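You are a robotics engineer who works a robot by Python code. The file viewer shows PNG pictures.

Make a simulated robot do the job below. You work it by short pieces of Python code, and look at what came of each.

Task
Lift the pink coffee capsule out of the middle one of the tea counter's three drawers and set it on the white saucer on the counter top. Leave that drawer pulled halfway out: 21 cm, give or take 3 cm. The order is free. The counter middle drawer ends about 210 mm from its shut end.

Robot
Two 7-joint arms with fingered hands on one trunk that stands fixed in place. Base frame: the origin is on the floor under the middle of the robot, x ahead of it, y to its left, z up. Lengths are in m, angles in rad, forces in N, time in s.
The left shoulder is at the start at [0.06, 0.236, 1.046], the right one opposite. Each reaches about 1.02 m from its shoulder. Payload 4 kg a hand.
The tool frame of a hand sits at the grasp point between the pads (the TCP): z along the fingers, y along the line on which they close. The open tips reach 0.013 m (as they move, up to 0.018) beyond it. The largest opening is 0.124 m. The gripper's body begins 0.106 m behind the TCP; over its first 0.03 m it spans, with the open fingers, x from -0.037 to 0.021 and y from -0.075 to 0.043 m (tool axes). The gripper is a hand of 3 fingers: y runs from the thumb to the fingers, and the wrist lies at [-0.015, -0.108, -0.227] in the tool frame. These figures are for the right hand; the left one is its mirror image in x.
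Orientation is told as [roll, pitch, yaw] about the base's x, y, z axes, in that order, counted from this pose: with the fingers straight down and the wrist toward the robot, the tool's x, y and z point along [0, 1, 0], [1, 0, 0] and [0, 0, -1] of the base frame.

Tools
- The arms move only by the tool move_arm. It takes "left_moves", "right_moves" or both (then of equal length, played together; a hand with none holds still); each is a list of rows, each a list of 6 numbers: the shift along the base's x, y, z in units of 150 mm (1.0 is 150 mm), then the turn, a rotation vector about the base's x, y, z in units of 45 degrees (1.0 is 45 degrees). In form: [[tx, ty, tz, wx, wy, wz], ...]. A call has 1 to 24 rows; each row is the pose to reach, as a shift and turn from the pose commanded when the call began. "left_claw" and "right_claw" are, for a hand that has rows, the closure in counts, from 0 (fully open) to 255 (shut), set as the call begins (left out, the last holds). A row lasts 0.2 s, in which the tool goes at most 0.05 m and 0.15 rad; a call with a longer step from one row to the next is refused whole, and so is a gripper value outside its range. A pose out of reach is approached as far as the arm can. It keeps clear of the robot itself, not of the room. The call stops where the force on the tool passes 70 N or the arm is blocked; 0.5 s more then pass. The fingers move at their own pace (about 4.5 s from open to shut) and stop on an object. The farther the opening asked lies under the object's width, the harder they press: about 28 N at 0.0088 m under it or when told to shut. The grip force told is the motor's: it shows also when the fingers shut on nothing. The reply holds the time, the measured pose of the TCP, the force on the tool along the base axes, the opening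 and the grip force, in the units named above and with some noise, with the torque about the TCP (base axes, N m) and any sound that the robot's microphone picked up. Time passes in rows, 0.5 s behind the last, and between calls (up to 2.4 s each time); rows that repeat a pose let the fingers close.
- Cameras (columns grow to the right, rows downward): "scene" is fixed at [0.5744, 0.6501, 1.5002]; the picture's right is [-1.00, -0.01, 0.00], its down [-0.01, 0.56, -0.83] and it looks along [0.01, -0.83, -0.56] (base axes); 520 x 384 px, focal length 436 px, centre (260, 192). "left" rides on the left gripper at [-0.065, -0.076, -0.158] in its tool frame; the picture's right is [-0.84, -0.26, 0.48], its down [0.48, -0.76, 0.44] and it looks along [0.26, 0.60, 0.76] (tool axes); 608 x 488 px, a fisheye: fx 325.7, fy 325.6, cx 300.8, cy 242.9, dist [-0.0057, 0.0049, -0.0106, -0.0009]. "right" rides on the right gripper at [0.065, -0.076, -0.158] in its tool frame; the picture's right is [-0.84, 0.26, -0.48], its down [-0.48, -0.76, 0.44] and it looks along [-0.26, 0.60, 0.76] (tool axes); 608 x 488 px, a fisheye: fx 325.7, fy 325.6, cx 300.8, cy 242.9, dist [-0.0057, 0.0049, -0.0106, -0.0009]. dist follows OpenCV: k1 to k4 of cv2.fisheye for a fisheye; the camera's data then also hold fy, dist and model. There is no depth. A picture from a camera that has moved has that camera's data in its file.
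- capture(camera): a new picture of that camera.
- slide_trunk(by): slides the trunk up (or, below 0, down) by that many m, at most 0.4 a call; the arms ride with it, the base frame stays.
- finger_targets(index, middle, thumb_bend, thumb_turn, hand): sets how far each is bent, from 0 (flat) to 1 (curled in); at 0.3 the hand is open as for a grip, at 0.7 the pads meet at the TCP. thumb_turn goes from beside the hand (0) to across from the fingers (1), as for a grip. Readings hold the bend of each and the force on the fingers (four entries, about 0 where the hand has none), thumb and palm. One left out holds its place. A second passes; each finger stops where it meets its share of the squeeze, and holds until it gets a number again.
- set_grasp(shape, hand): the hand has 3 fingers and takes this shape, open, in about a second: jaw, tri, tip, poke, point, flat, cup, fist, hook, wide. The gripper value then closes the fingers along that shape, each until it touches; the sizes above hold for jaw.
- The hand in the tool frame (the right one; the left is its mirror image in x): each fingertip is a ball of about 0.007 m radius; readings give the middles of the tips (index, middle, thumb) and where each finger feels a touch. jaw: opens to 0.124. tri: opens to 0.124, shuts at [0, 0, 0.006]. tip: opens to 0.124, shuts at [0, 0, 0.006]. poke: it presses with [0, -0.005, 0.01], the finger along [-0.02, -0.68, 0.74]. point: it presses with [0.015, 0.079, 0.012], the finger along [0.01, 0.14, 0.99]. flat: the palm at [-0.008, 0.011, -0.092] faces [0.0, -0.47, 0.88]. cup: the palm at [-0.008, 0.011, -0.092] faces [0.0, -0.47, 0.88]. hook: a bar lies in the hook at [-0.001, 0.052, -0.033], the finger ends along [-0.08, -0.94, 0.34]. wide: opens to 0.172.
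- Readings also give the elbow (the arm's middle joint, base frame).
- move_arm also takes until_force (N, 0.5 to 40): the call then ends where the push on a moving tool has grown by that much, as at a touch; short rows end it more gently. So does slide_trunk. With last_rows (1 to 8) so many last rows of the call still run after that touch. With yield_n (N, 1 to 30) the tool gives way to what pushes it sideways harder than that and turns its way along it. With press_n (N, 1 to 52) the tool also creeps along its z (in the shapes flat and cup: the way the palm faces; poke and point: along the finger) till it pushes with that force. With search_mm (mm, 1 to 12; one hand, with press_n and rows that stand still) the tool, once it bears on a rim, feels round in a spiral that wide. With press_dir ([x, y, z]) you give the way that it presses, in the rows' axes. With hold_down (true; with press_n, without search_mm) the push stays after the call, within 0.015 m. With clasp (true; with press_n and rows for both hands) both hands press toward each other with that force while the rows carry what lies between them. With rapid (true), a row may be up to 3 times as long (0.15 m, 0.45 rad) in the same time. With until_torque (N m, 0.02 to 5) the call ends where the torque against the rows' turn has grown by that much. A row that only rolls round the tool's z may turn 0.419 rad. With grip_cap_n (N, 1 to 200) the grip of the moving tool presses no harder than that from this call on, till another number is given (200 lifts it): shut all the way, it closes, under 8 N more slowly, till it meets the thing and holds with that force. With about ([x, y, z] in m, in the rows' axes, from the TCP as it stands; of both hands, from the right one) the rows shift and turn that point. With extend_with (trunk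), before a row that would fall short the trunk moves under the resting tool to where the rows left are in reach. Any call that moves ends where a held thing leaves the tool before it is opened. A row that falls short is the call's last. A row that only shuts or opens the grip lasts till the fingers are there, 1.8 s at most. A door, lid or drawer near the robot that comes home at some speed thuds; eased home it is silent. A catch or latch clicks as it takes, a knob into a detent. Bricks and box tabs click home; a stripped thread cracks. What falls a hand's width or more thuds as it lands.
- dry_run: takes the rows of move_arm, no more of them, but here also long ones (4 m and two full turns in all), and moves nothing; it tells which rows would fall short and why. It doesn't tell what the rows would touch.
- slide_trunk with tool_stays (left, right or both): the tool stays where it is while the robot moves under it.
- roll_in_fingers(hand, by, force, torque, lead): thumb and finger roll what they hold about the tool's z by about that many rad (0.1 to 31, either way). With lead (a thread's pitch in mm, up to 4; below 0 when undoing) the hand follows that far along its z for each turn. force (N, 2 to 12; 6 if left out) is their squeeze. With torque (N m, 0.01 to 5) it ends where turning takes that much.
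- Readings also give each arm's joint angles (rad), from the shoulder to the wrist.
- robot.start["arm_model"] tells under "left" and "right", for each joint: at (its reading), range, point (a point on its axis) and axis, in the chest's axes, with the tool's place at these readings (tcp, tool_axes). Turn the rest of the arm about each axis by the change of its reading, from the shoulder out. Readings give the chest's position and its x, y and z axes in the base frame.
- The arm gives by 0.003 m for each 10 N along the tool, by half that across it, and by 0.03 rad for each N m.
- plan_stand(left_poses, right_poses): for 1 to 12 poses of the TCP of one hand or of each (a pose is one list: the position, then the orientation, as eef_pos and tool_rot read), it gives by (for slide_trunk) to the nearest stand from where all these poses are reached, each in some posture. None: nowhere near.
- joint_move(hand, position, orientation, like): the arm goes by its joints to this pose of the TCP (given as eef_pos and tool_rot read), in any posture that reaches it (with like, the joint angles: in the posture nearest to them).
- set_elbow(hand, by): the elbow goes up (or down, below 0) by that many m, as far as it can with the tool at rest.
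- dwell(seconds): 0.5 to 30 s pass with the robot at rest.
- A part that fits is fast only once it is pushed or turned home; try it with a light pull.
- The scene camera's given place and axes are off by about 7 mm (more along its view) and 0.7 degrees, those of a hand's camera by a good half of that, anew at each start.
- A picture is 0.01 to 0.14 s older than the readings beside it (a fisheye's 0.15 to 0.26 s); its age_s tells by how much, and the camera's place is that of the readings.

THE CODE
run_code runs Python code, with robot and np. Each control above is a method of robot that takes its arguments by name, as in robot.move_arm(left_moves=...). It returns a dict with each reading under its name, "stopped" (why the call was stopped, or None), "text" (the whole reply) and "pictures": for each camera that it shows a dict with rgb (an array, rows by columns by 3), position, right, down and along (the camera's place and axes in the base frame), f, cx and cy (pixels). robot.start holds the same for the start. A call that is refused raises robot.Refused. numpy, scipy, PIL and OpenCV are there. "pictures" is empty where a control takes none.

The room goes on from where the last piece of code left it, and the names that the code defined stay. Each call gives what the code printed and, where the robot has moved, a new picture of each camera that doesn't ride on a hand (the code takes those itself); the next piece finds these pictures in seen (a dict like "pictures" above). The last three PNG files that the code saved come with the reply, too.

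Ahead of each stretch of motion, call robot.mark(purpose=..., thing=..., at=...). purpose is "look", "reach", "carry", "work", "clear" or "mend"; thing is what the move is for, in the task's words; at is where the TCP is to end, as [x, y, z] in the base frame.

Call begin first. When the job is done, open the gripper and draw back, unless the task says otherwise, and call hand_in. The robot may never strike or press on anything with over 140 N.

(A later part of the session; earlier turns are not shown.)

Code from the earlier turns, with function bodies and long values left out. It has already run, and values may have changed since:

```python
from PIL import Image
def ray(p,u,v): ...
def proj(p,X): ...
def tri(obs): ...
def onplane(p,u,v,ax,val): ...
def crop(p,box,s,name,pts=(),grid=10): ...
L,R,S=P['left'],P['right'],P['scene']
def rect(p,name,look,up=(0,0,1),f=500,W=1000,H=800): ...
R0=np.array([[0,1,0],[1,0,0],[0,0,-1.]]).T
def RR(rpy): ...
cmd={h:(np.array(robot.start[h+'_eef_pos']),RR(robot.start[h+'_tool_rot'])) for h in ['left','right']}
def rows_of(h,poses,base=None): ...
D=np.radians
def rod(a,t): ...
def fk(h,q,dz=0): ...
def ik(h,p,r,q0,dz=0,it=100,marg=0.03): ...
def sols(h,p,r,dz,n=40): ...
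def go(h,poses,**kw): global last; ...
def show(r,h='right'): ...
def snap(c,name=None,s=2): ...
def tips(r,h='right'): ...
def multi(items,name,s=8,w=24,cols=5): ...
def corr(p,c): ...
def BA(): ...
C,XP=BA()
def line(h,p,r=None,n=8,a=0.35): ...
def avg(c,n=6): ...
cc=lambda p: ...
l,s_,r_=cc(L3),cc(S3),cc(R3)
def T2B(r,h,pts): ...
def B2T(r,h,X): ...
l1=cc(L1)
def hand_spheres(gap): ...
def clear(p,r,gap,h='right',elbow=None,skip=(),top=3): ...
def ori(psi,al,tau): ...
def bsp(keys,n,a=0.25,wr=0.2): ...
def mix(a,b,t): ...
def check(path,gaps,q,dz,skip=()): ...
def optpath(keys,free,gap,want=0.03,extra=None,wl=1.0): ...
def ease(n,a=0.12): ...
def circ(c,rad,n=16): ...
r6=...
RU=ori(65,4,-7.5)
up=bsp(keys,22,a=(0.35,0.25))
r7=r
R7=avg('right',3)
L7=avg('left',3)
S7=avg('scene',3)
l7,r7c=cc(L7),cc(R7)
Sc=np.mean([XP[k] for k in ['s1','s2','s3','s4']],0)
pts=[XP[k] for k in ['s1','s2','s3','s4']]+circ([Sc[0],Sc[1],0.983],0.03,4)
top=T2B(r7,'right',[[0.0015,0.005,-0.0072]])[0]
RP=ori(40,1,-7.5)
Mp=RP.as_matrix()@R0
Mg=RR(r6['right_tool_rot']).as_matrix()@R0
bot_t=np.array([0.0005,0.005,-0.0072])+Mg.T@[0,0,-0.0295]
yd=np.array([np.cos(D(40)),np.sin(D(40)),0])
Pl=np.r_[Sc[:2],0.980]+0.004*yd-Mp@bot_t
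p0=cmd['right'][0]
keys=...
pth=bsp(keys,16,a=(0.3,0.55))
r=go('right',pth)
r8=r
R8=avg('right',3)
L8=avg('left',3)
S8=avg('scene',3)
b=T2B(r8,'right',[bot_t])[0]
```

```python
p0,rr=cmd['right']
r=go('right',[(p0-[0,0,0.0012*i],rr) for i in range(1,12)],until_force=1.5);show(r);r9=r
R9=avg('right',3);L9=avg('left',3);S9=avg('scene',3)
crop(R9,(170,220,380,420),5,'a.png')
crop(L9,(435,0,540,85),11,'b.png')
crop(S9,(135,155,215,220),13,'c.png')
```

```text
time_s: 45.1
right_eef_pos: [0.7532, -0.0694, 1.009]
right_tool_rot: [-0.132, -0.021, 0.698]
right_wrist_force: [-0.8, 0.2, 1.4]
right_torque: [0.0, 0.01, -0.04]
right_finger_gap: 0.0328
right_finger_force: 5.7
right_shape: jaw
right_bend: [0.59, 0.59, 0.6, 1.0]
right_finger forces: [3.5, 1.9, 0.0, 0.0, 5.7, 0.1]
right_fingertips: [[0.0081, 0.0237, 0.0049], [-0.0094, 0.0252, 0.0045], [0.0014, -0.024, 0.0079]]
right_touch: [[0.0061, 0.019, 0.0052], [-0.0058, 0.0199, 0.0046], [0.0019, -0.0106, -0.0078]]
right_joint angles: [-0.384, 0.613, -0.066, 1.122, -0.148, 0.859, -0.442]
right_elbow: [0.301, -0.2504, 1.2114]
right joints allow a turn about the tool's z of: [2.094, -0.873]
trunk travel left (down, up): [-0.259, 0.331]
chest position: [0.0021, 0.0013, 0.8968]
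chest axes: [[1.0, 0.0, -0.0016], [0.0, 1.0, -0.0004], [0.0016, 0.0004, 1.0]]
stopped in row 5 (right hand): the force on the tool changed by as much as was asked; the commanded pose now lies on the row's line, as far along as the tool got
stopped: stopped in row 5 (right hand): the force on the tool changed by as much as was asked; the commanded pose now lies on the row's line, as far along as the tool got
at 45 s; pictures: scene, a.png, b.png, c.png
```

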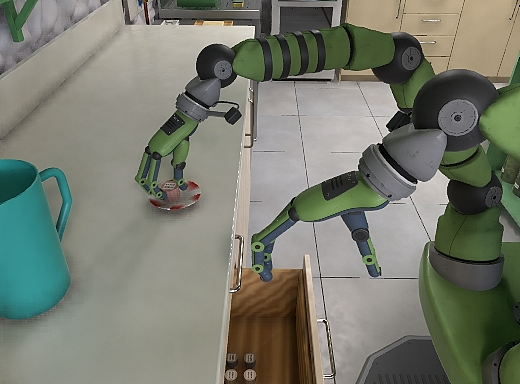

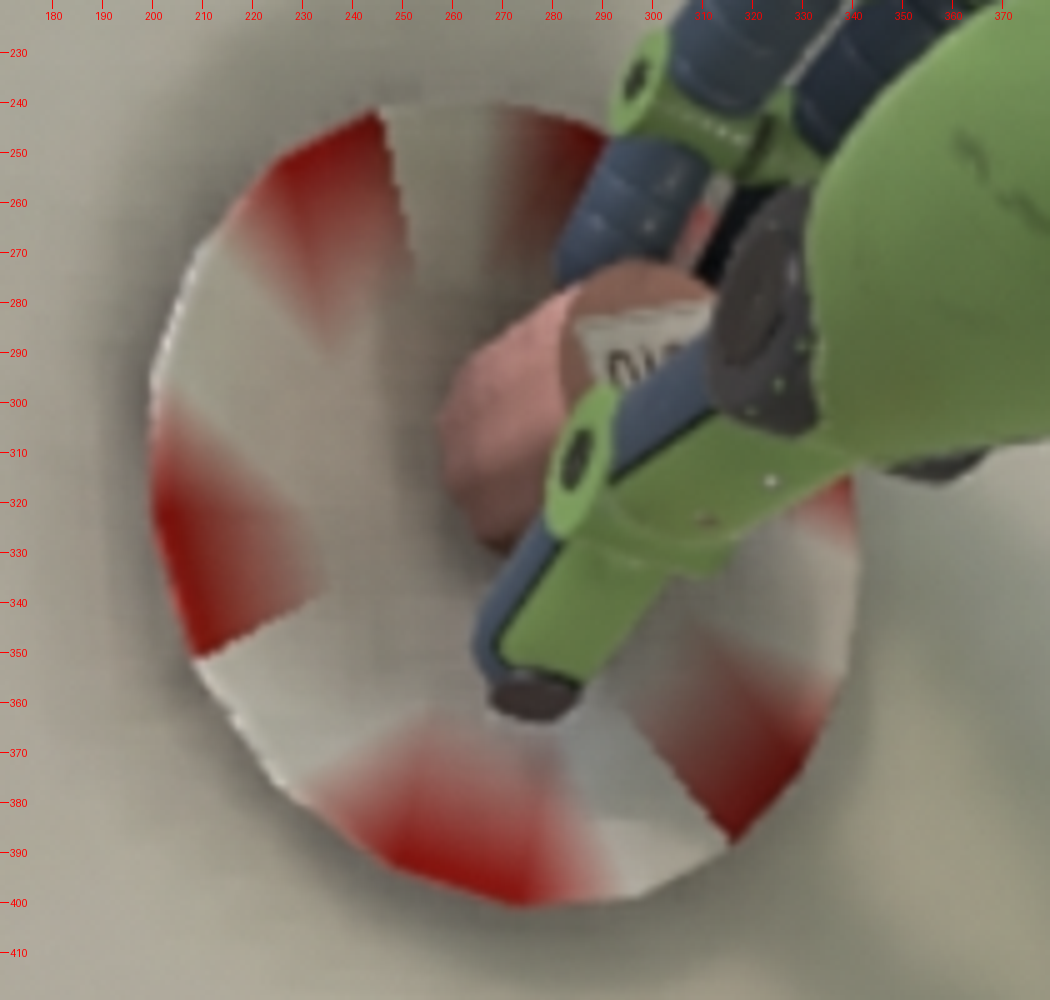

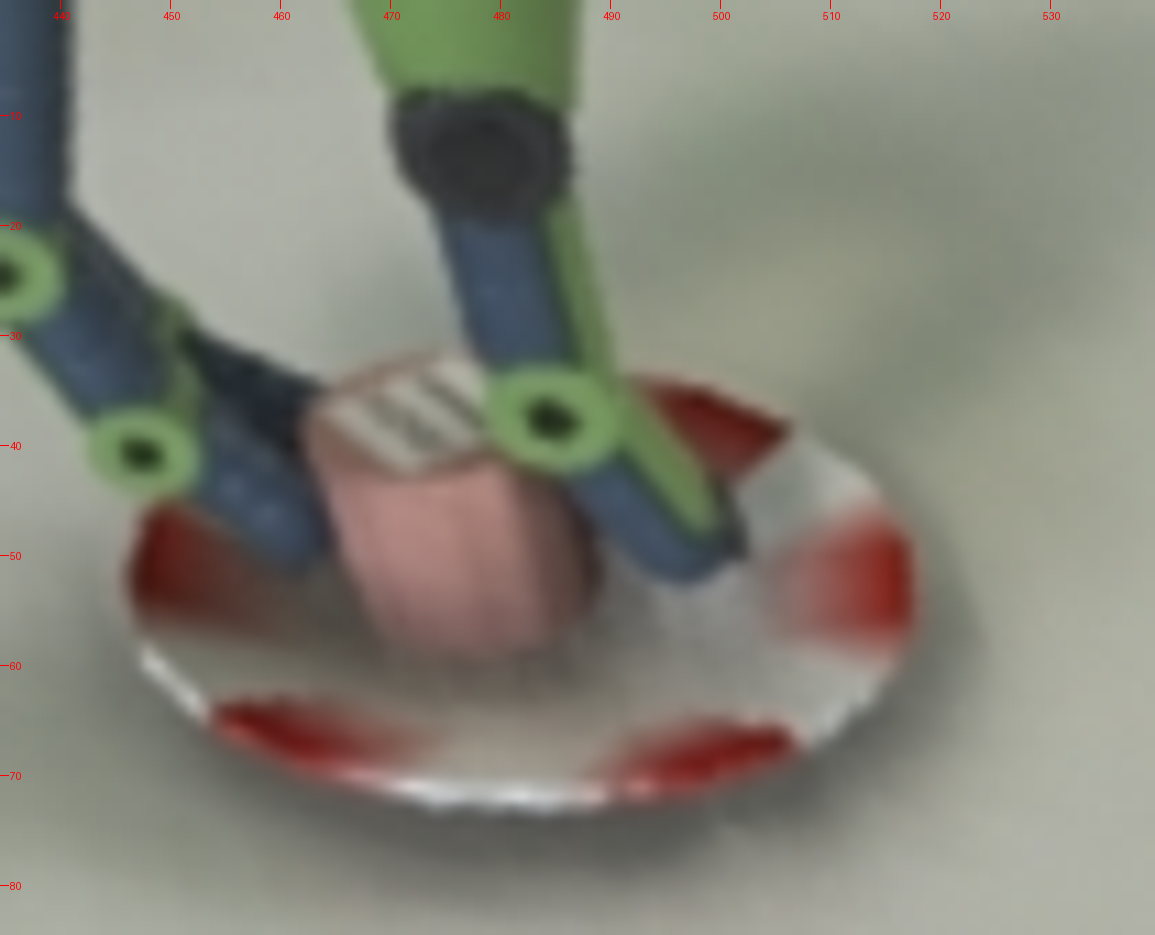

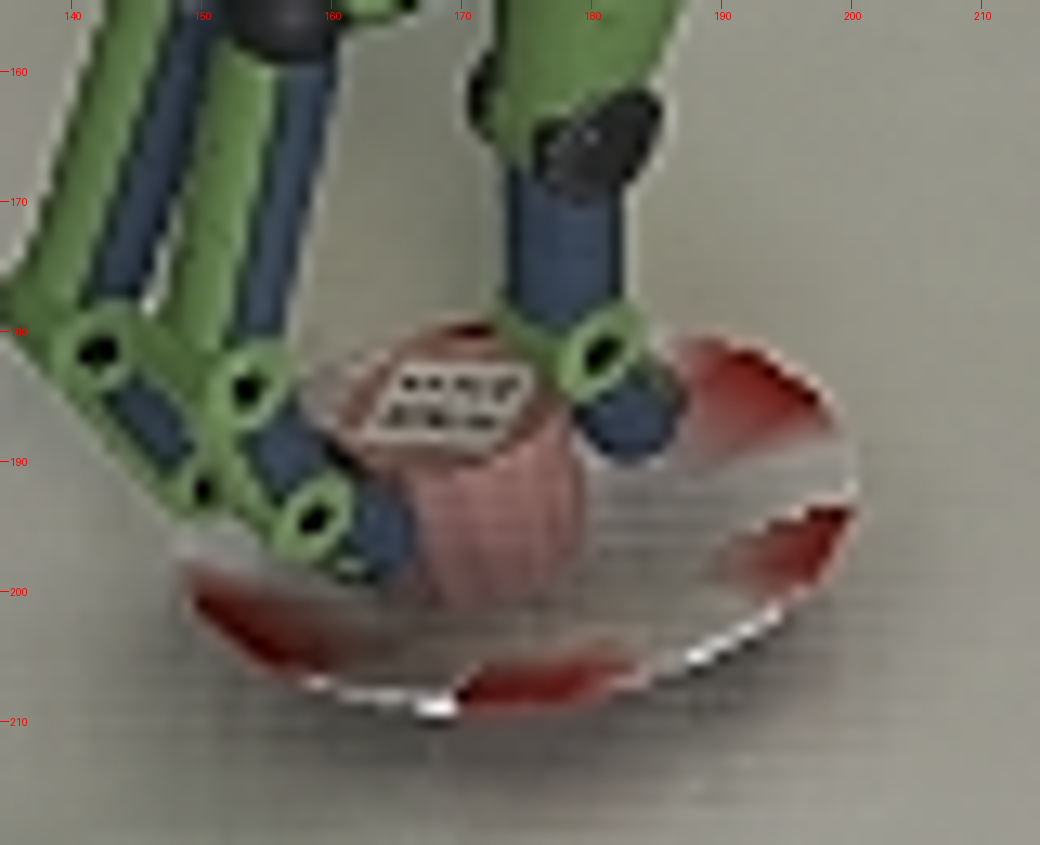

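```python
cs=[robot.capture(camera='right') for i in range(12)]
print(cs[0]['text'])
if 'right_wrist_force' in cs[0]:
    F=np.array([c['right_wrist_force'] for c in cs]);print(F.mean(0),F.std(0));print(np.mean([c['right_eef_pos'] for c in cs],0)*1000)
print(R8['position']*1000,R9['position']*1000)
r9c=cc(R9)
print([tri([(r9c,*a),(r7c,*b),(s_,*c_)]) for a,b,c_ in [((245.3,241),(413.7,323),(169.5,209.7)),((208,351.3),(395,369),(200.3,193.3)),((316.3,388.5),(429.3,405.5),(178.6,178.3))]])
for ax,uv in [(0,[(245.3,241),(252.3,274)]),(0,[(316.3,388.5),(305,373.5),(295,361)]),(1,[(208,351.3),(222,344.5),(234.5,338)])]:
    v=onplane(r9c,*uv[0],2,0.994)[ax]
    print([(onplane(r9c,*u,ax,v)-[Sc[0],Sc[1],0]).round(4).tolist() for u in uv])
```

```text
taken
[ 637.4  -55.9 1159.6] [ 637.2  -54.3 1156.3]
[(array([ 0.752, -0.015,  0.993]), [0.0003, 0.0009, 0.0008]), (array([ 0.699, -0.068,  0.994]), [0.0004, 0.0014, 0.0014]), (array([ 0.751, -0.119,  0.995]), [0.0007, 0.0007, 0.0011])]
[[-0.0014, 0.0534, 0.994], [-0.0014, 0.0333, 0.9862]]
[[-0.0005, -0.0497, 0.994], [-0.0005, -0.0383, 0.9903], [-0.0005, -0.0286, 0.9865]]
[[-0.0537, 0.0021, 0.9945], [-0.044, 0.0021, 0.9933], [-0.0334, 0.0021, 0.9895]]
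at 45 s; pictures: none, as the robot has not moved
```

```python
cmd['right']=(np.array([0.753,-0.0695,1.0075]),RP)
E=np.array([0.60,-0.15,1.125])
robot.mark(purpose='clear',thing='pink coffee capsule',at=list(E))
r=go('right',[cmd['right']],right_claw=163);show(r)
if r['right_finger_gap']>0.04:
    p0=cmd['right'][0]
    pth=bsp([(p0,RP),(p0+[0,0,0.05],RP),(p0+[-0.01,-0.005,0.115],RP),(E,RP)],14,a=(0.15,0.45))
    r=go('right',pth,right_claw=0);show(r)
RA=avg('right',3);LA=avg('left',3);SA=avg('scene',3)
for p,n in [(RA,'a.png'),(LA,'b.png')]: Image.fromarray(p['rgb']).resize((1216,976),Image.LANCZOS).save(n)
crop(SA,(135,155,215,220),10,'c.png')
```

```text
time_s: 46.2
right_eef_pos: [0.7533, -0.0693, 1.0087]
right_tool_rot: [-0.132, -0.021, 0.698]
right_wrist_force: [-0.1, -0.2, 0.4]
right_mean force: [-0.19, -0.14, 0.45]
right_torque: [0.0, 0.01, 0.01]
right_finger_gap: 0.0457
right_finger_force: 0.0
right_shape: jaw
right_bend: [0.55, 0.55, 0.55, 1.0]
right_finger forces: [0.1, 0.0, 0.0, 0.0, 0.1, 0.1]
right_fingertips: [[0.0092, 0.0292, 0.0056], [-0.009, 0.0305, 0.0046], [-0.0001, -0.031, 0.0082]]
right_joint angles: [-0.384, 0.613, -0.066, 1.122, -0.15, 0.859, -0.442]
right_elbow: [0.301, -0.2504, 1.2114]
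right joints allow a turn about the tool's z of: [2.094, -0.873]
trunk travel left (down, up): [-0.259, 0.331]
chest position: [0.0021, 0.0013, 0.8968]
chest axes: [[1.0, 0.0, -0.0017], [0.0, 1.0, -0.0004], [0.0017, 0.0004, 1.0]]
stopped: None
time_s: 49.5
right_eef_pos: [0.601, -0.1512, 1.1262]
right_tool_rot: [-0.132, -0.021, 0.698]
right_wrist_force: [0.1, -0.8, 0.5]
right_torque: [-0.03, 0.0, 0.0]
right_finger_gap: 0.1176
right_finger_force: 0.1
right_shape: jaw
right_bend: [0.3, 0.3, 0.16, 0.98]
right_finger forces: [0.0, 0.0, 0.1, 0.0, 0.0, 0.1]
right_fingertips: [[0.0078, 0.0691, 0.0052], [-0.009, 0.0683, 0.0046], [0.0, -0.0686, 0.0015]]
right_joint angles: [-0.436, 0.171, -0.063, 1.415, -0.188, 1.014, -0.414]
right_elbow: [0.1567, -0.3281, 1.2728]
right joints allow a turn about the tool's z of: [2.443, -1.396]
trunk travel left (down, up): [-0.259, 0.331]
chest position: [0.0017, 0.001, 0.8968]
chest axes: [[1.0, 0.0, -0.0012], [0.0, 1.0, -0.0001], [0.0012, 0.0001, 1.0]]
stopped: None
at 50 s; pictures: scene, a.png, b.png, c.png
```

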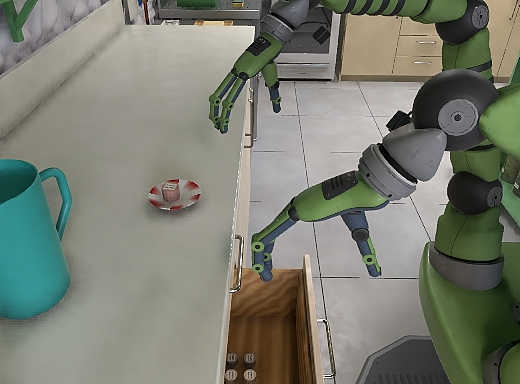

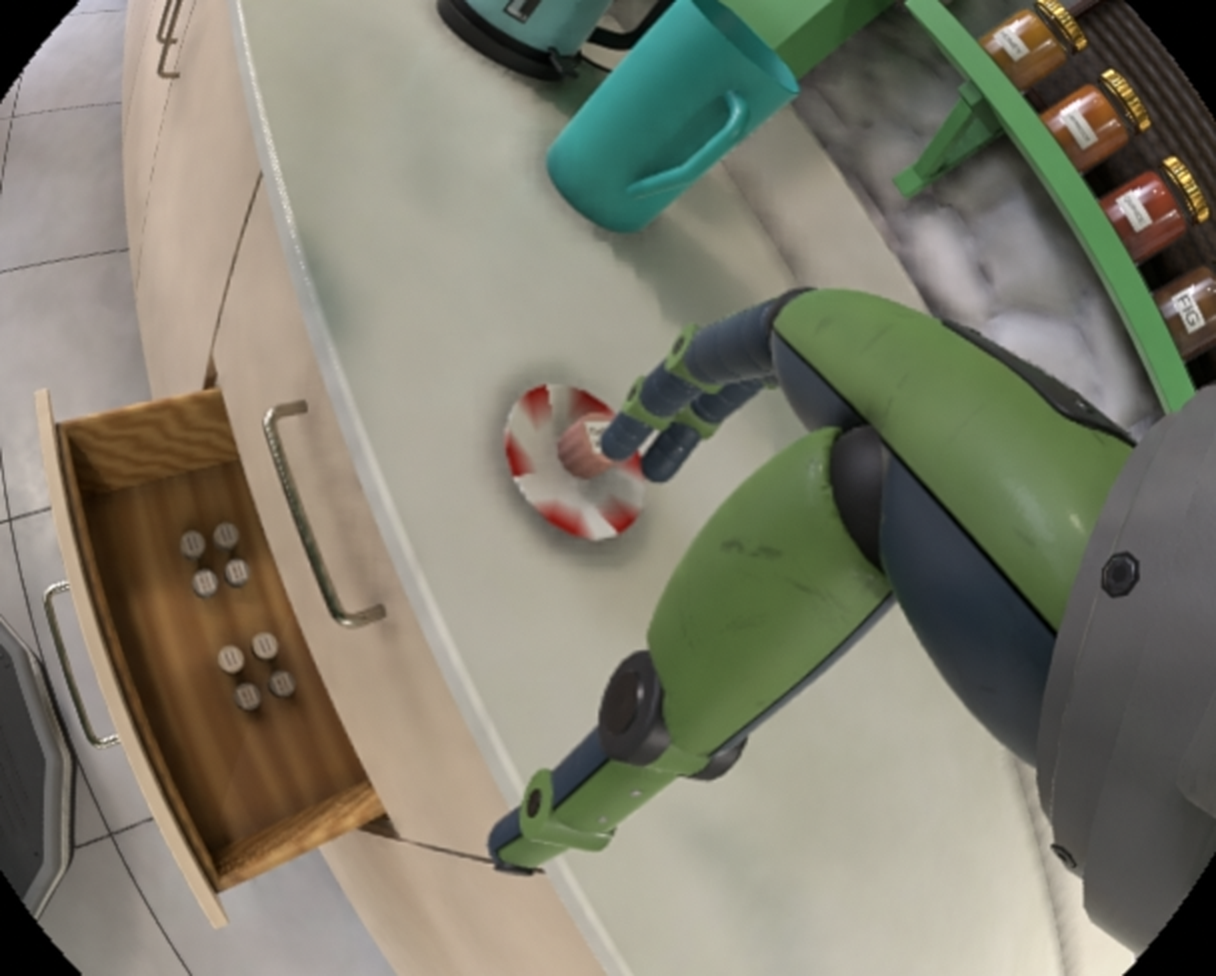

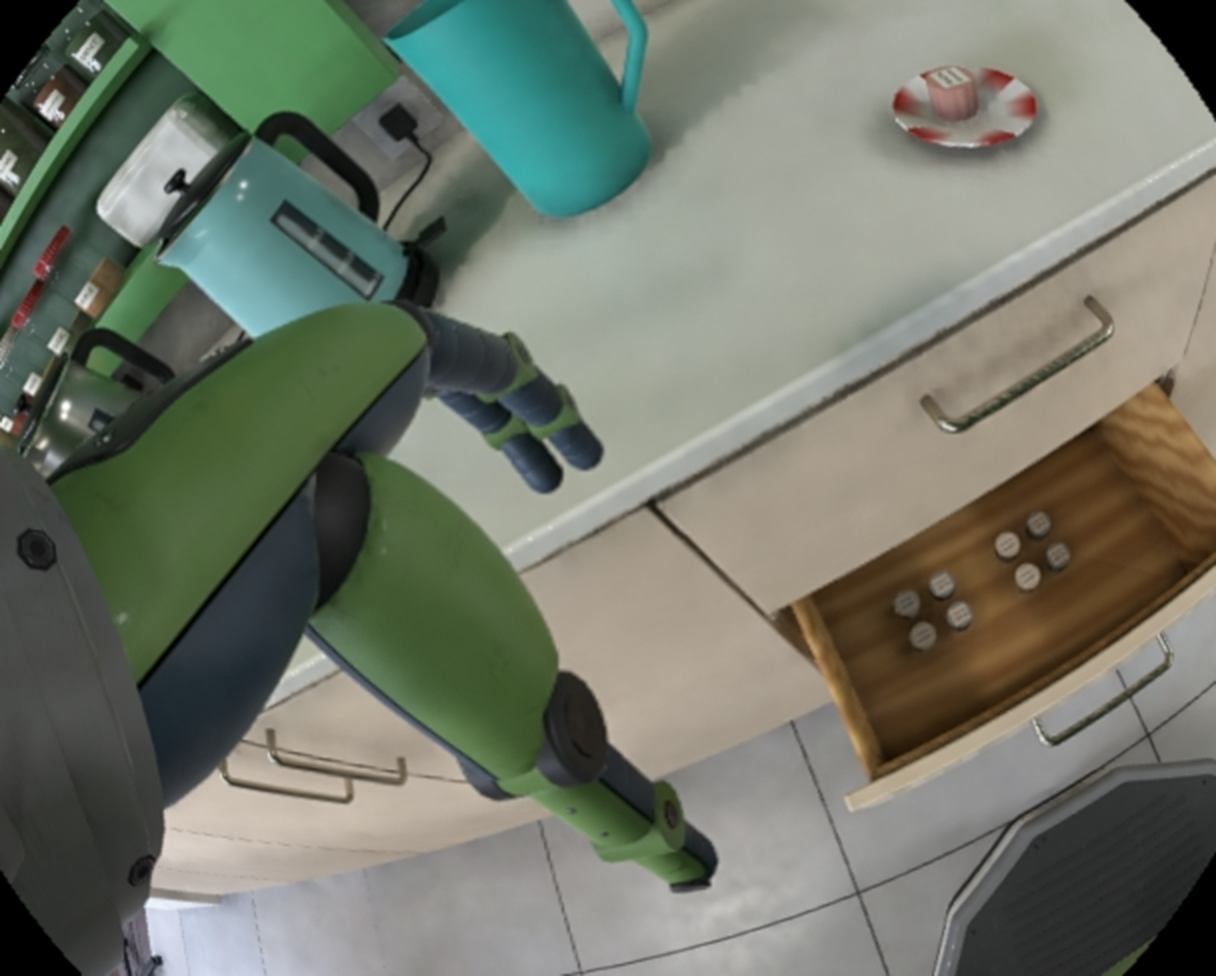

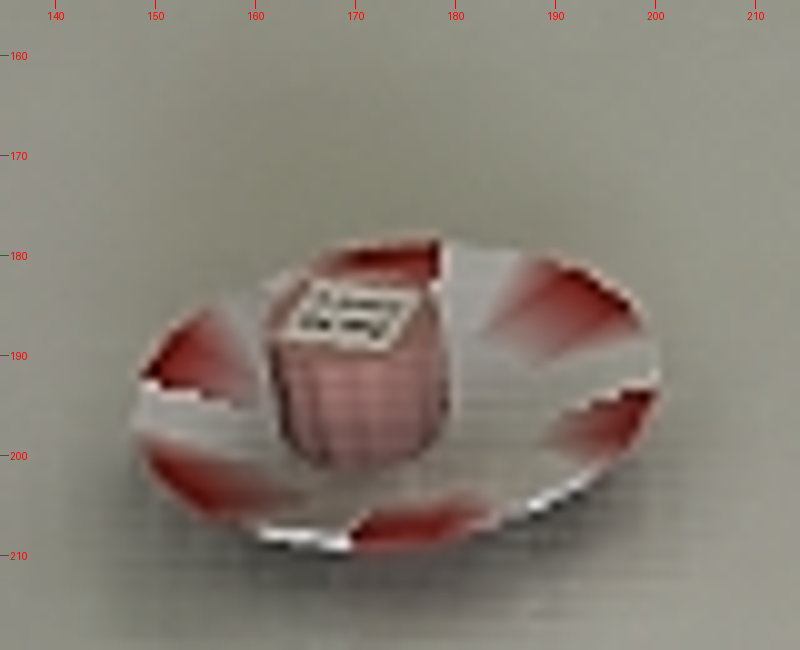

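```python
la,ra=cc(LA),cc(RA)
f1=tri([(la,517,360.5),(ra,33,292.5),(s_,322.5,375.5)]);print(f1,'travel',XP['mf+'][0]-f1[0][0])
pts=[XP[k]-[0.215,0,0] for k in ['mf+','mf-','mc+','mc-']]
crop(LA,(495,300,605,385),8,'a.png',[proj(la,x) for x in pts])
crop(SA,(215,245,345,384),6,'b.png',[proj(s_,x) for x in pts])
```

```text
(array([0.432, 0.061, 0.58 ]), [0.0023, 0.001, 0.0016]) travel 0.21922825919801353
at 50 s; pictures: a.png, b.png
```

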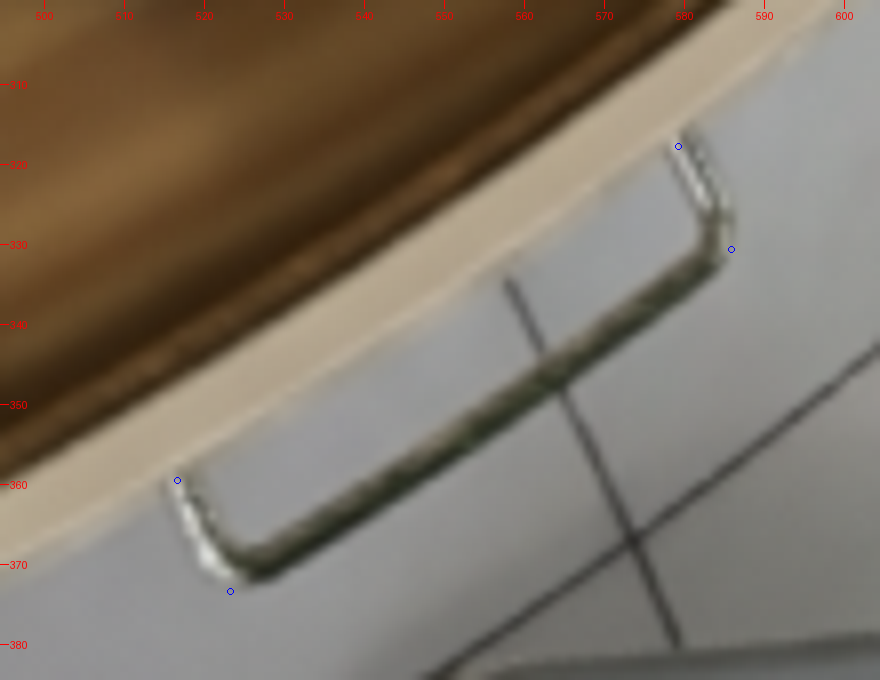

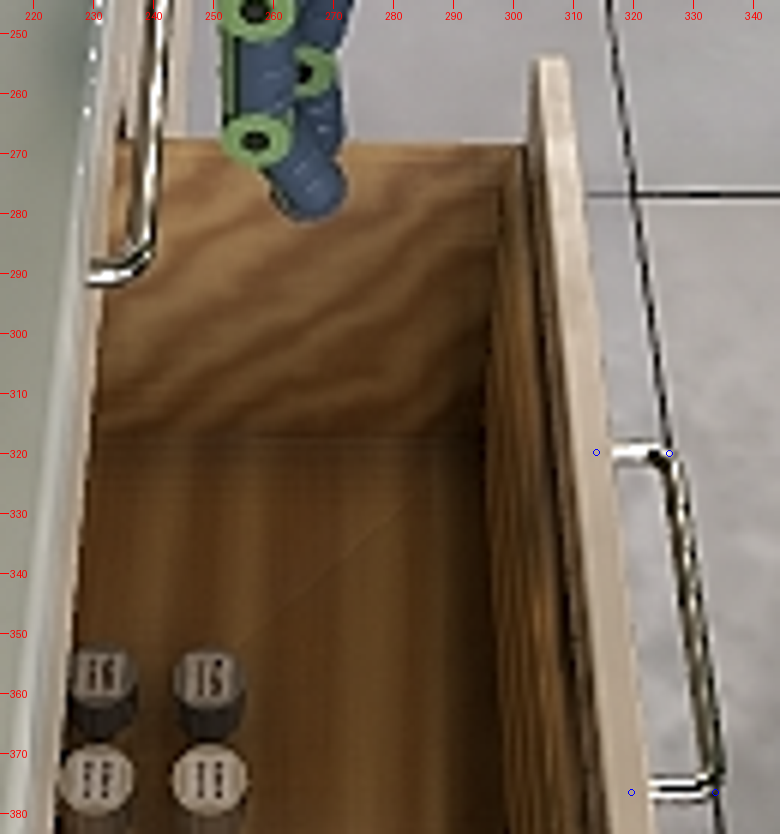

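Request:
hand_in()

```text
Handed in.
```

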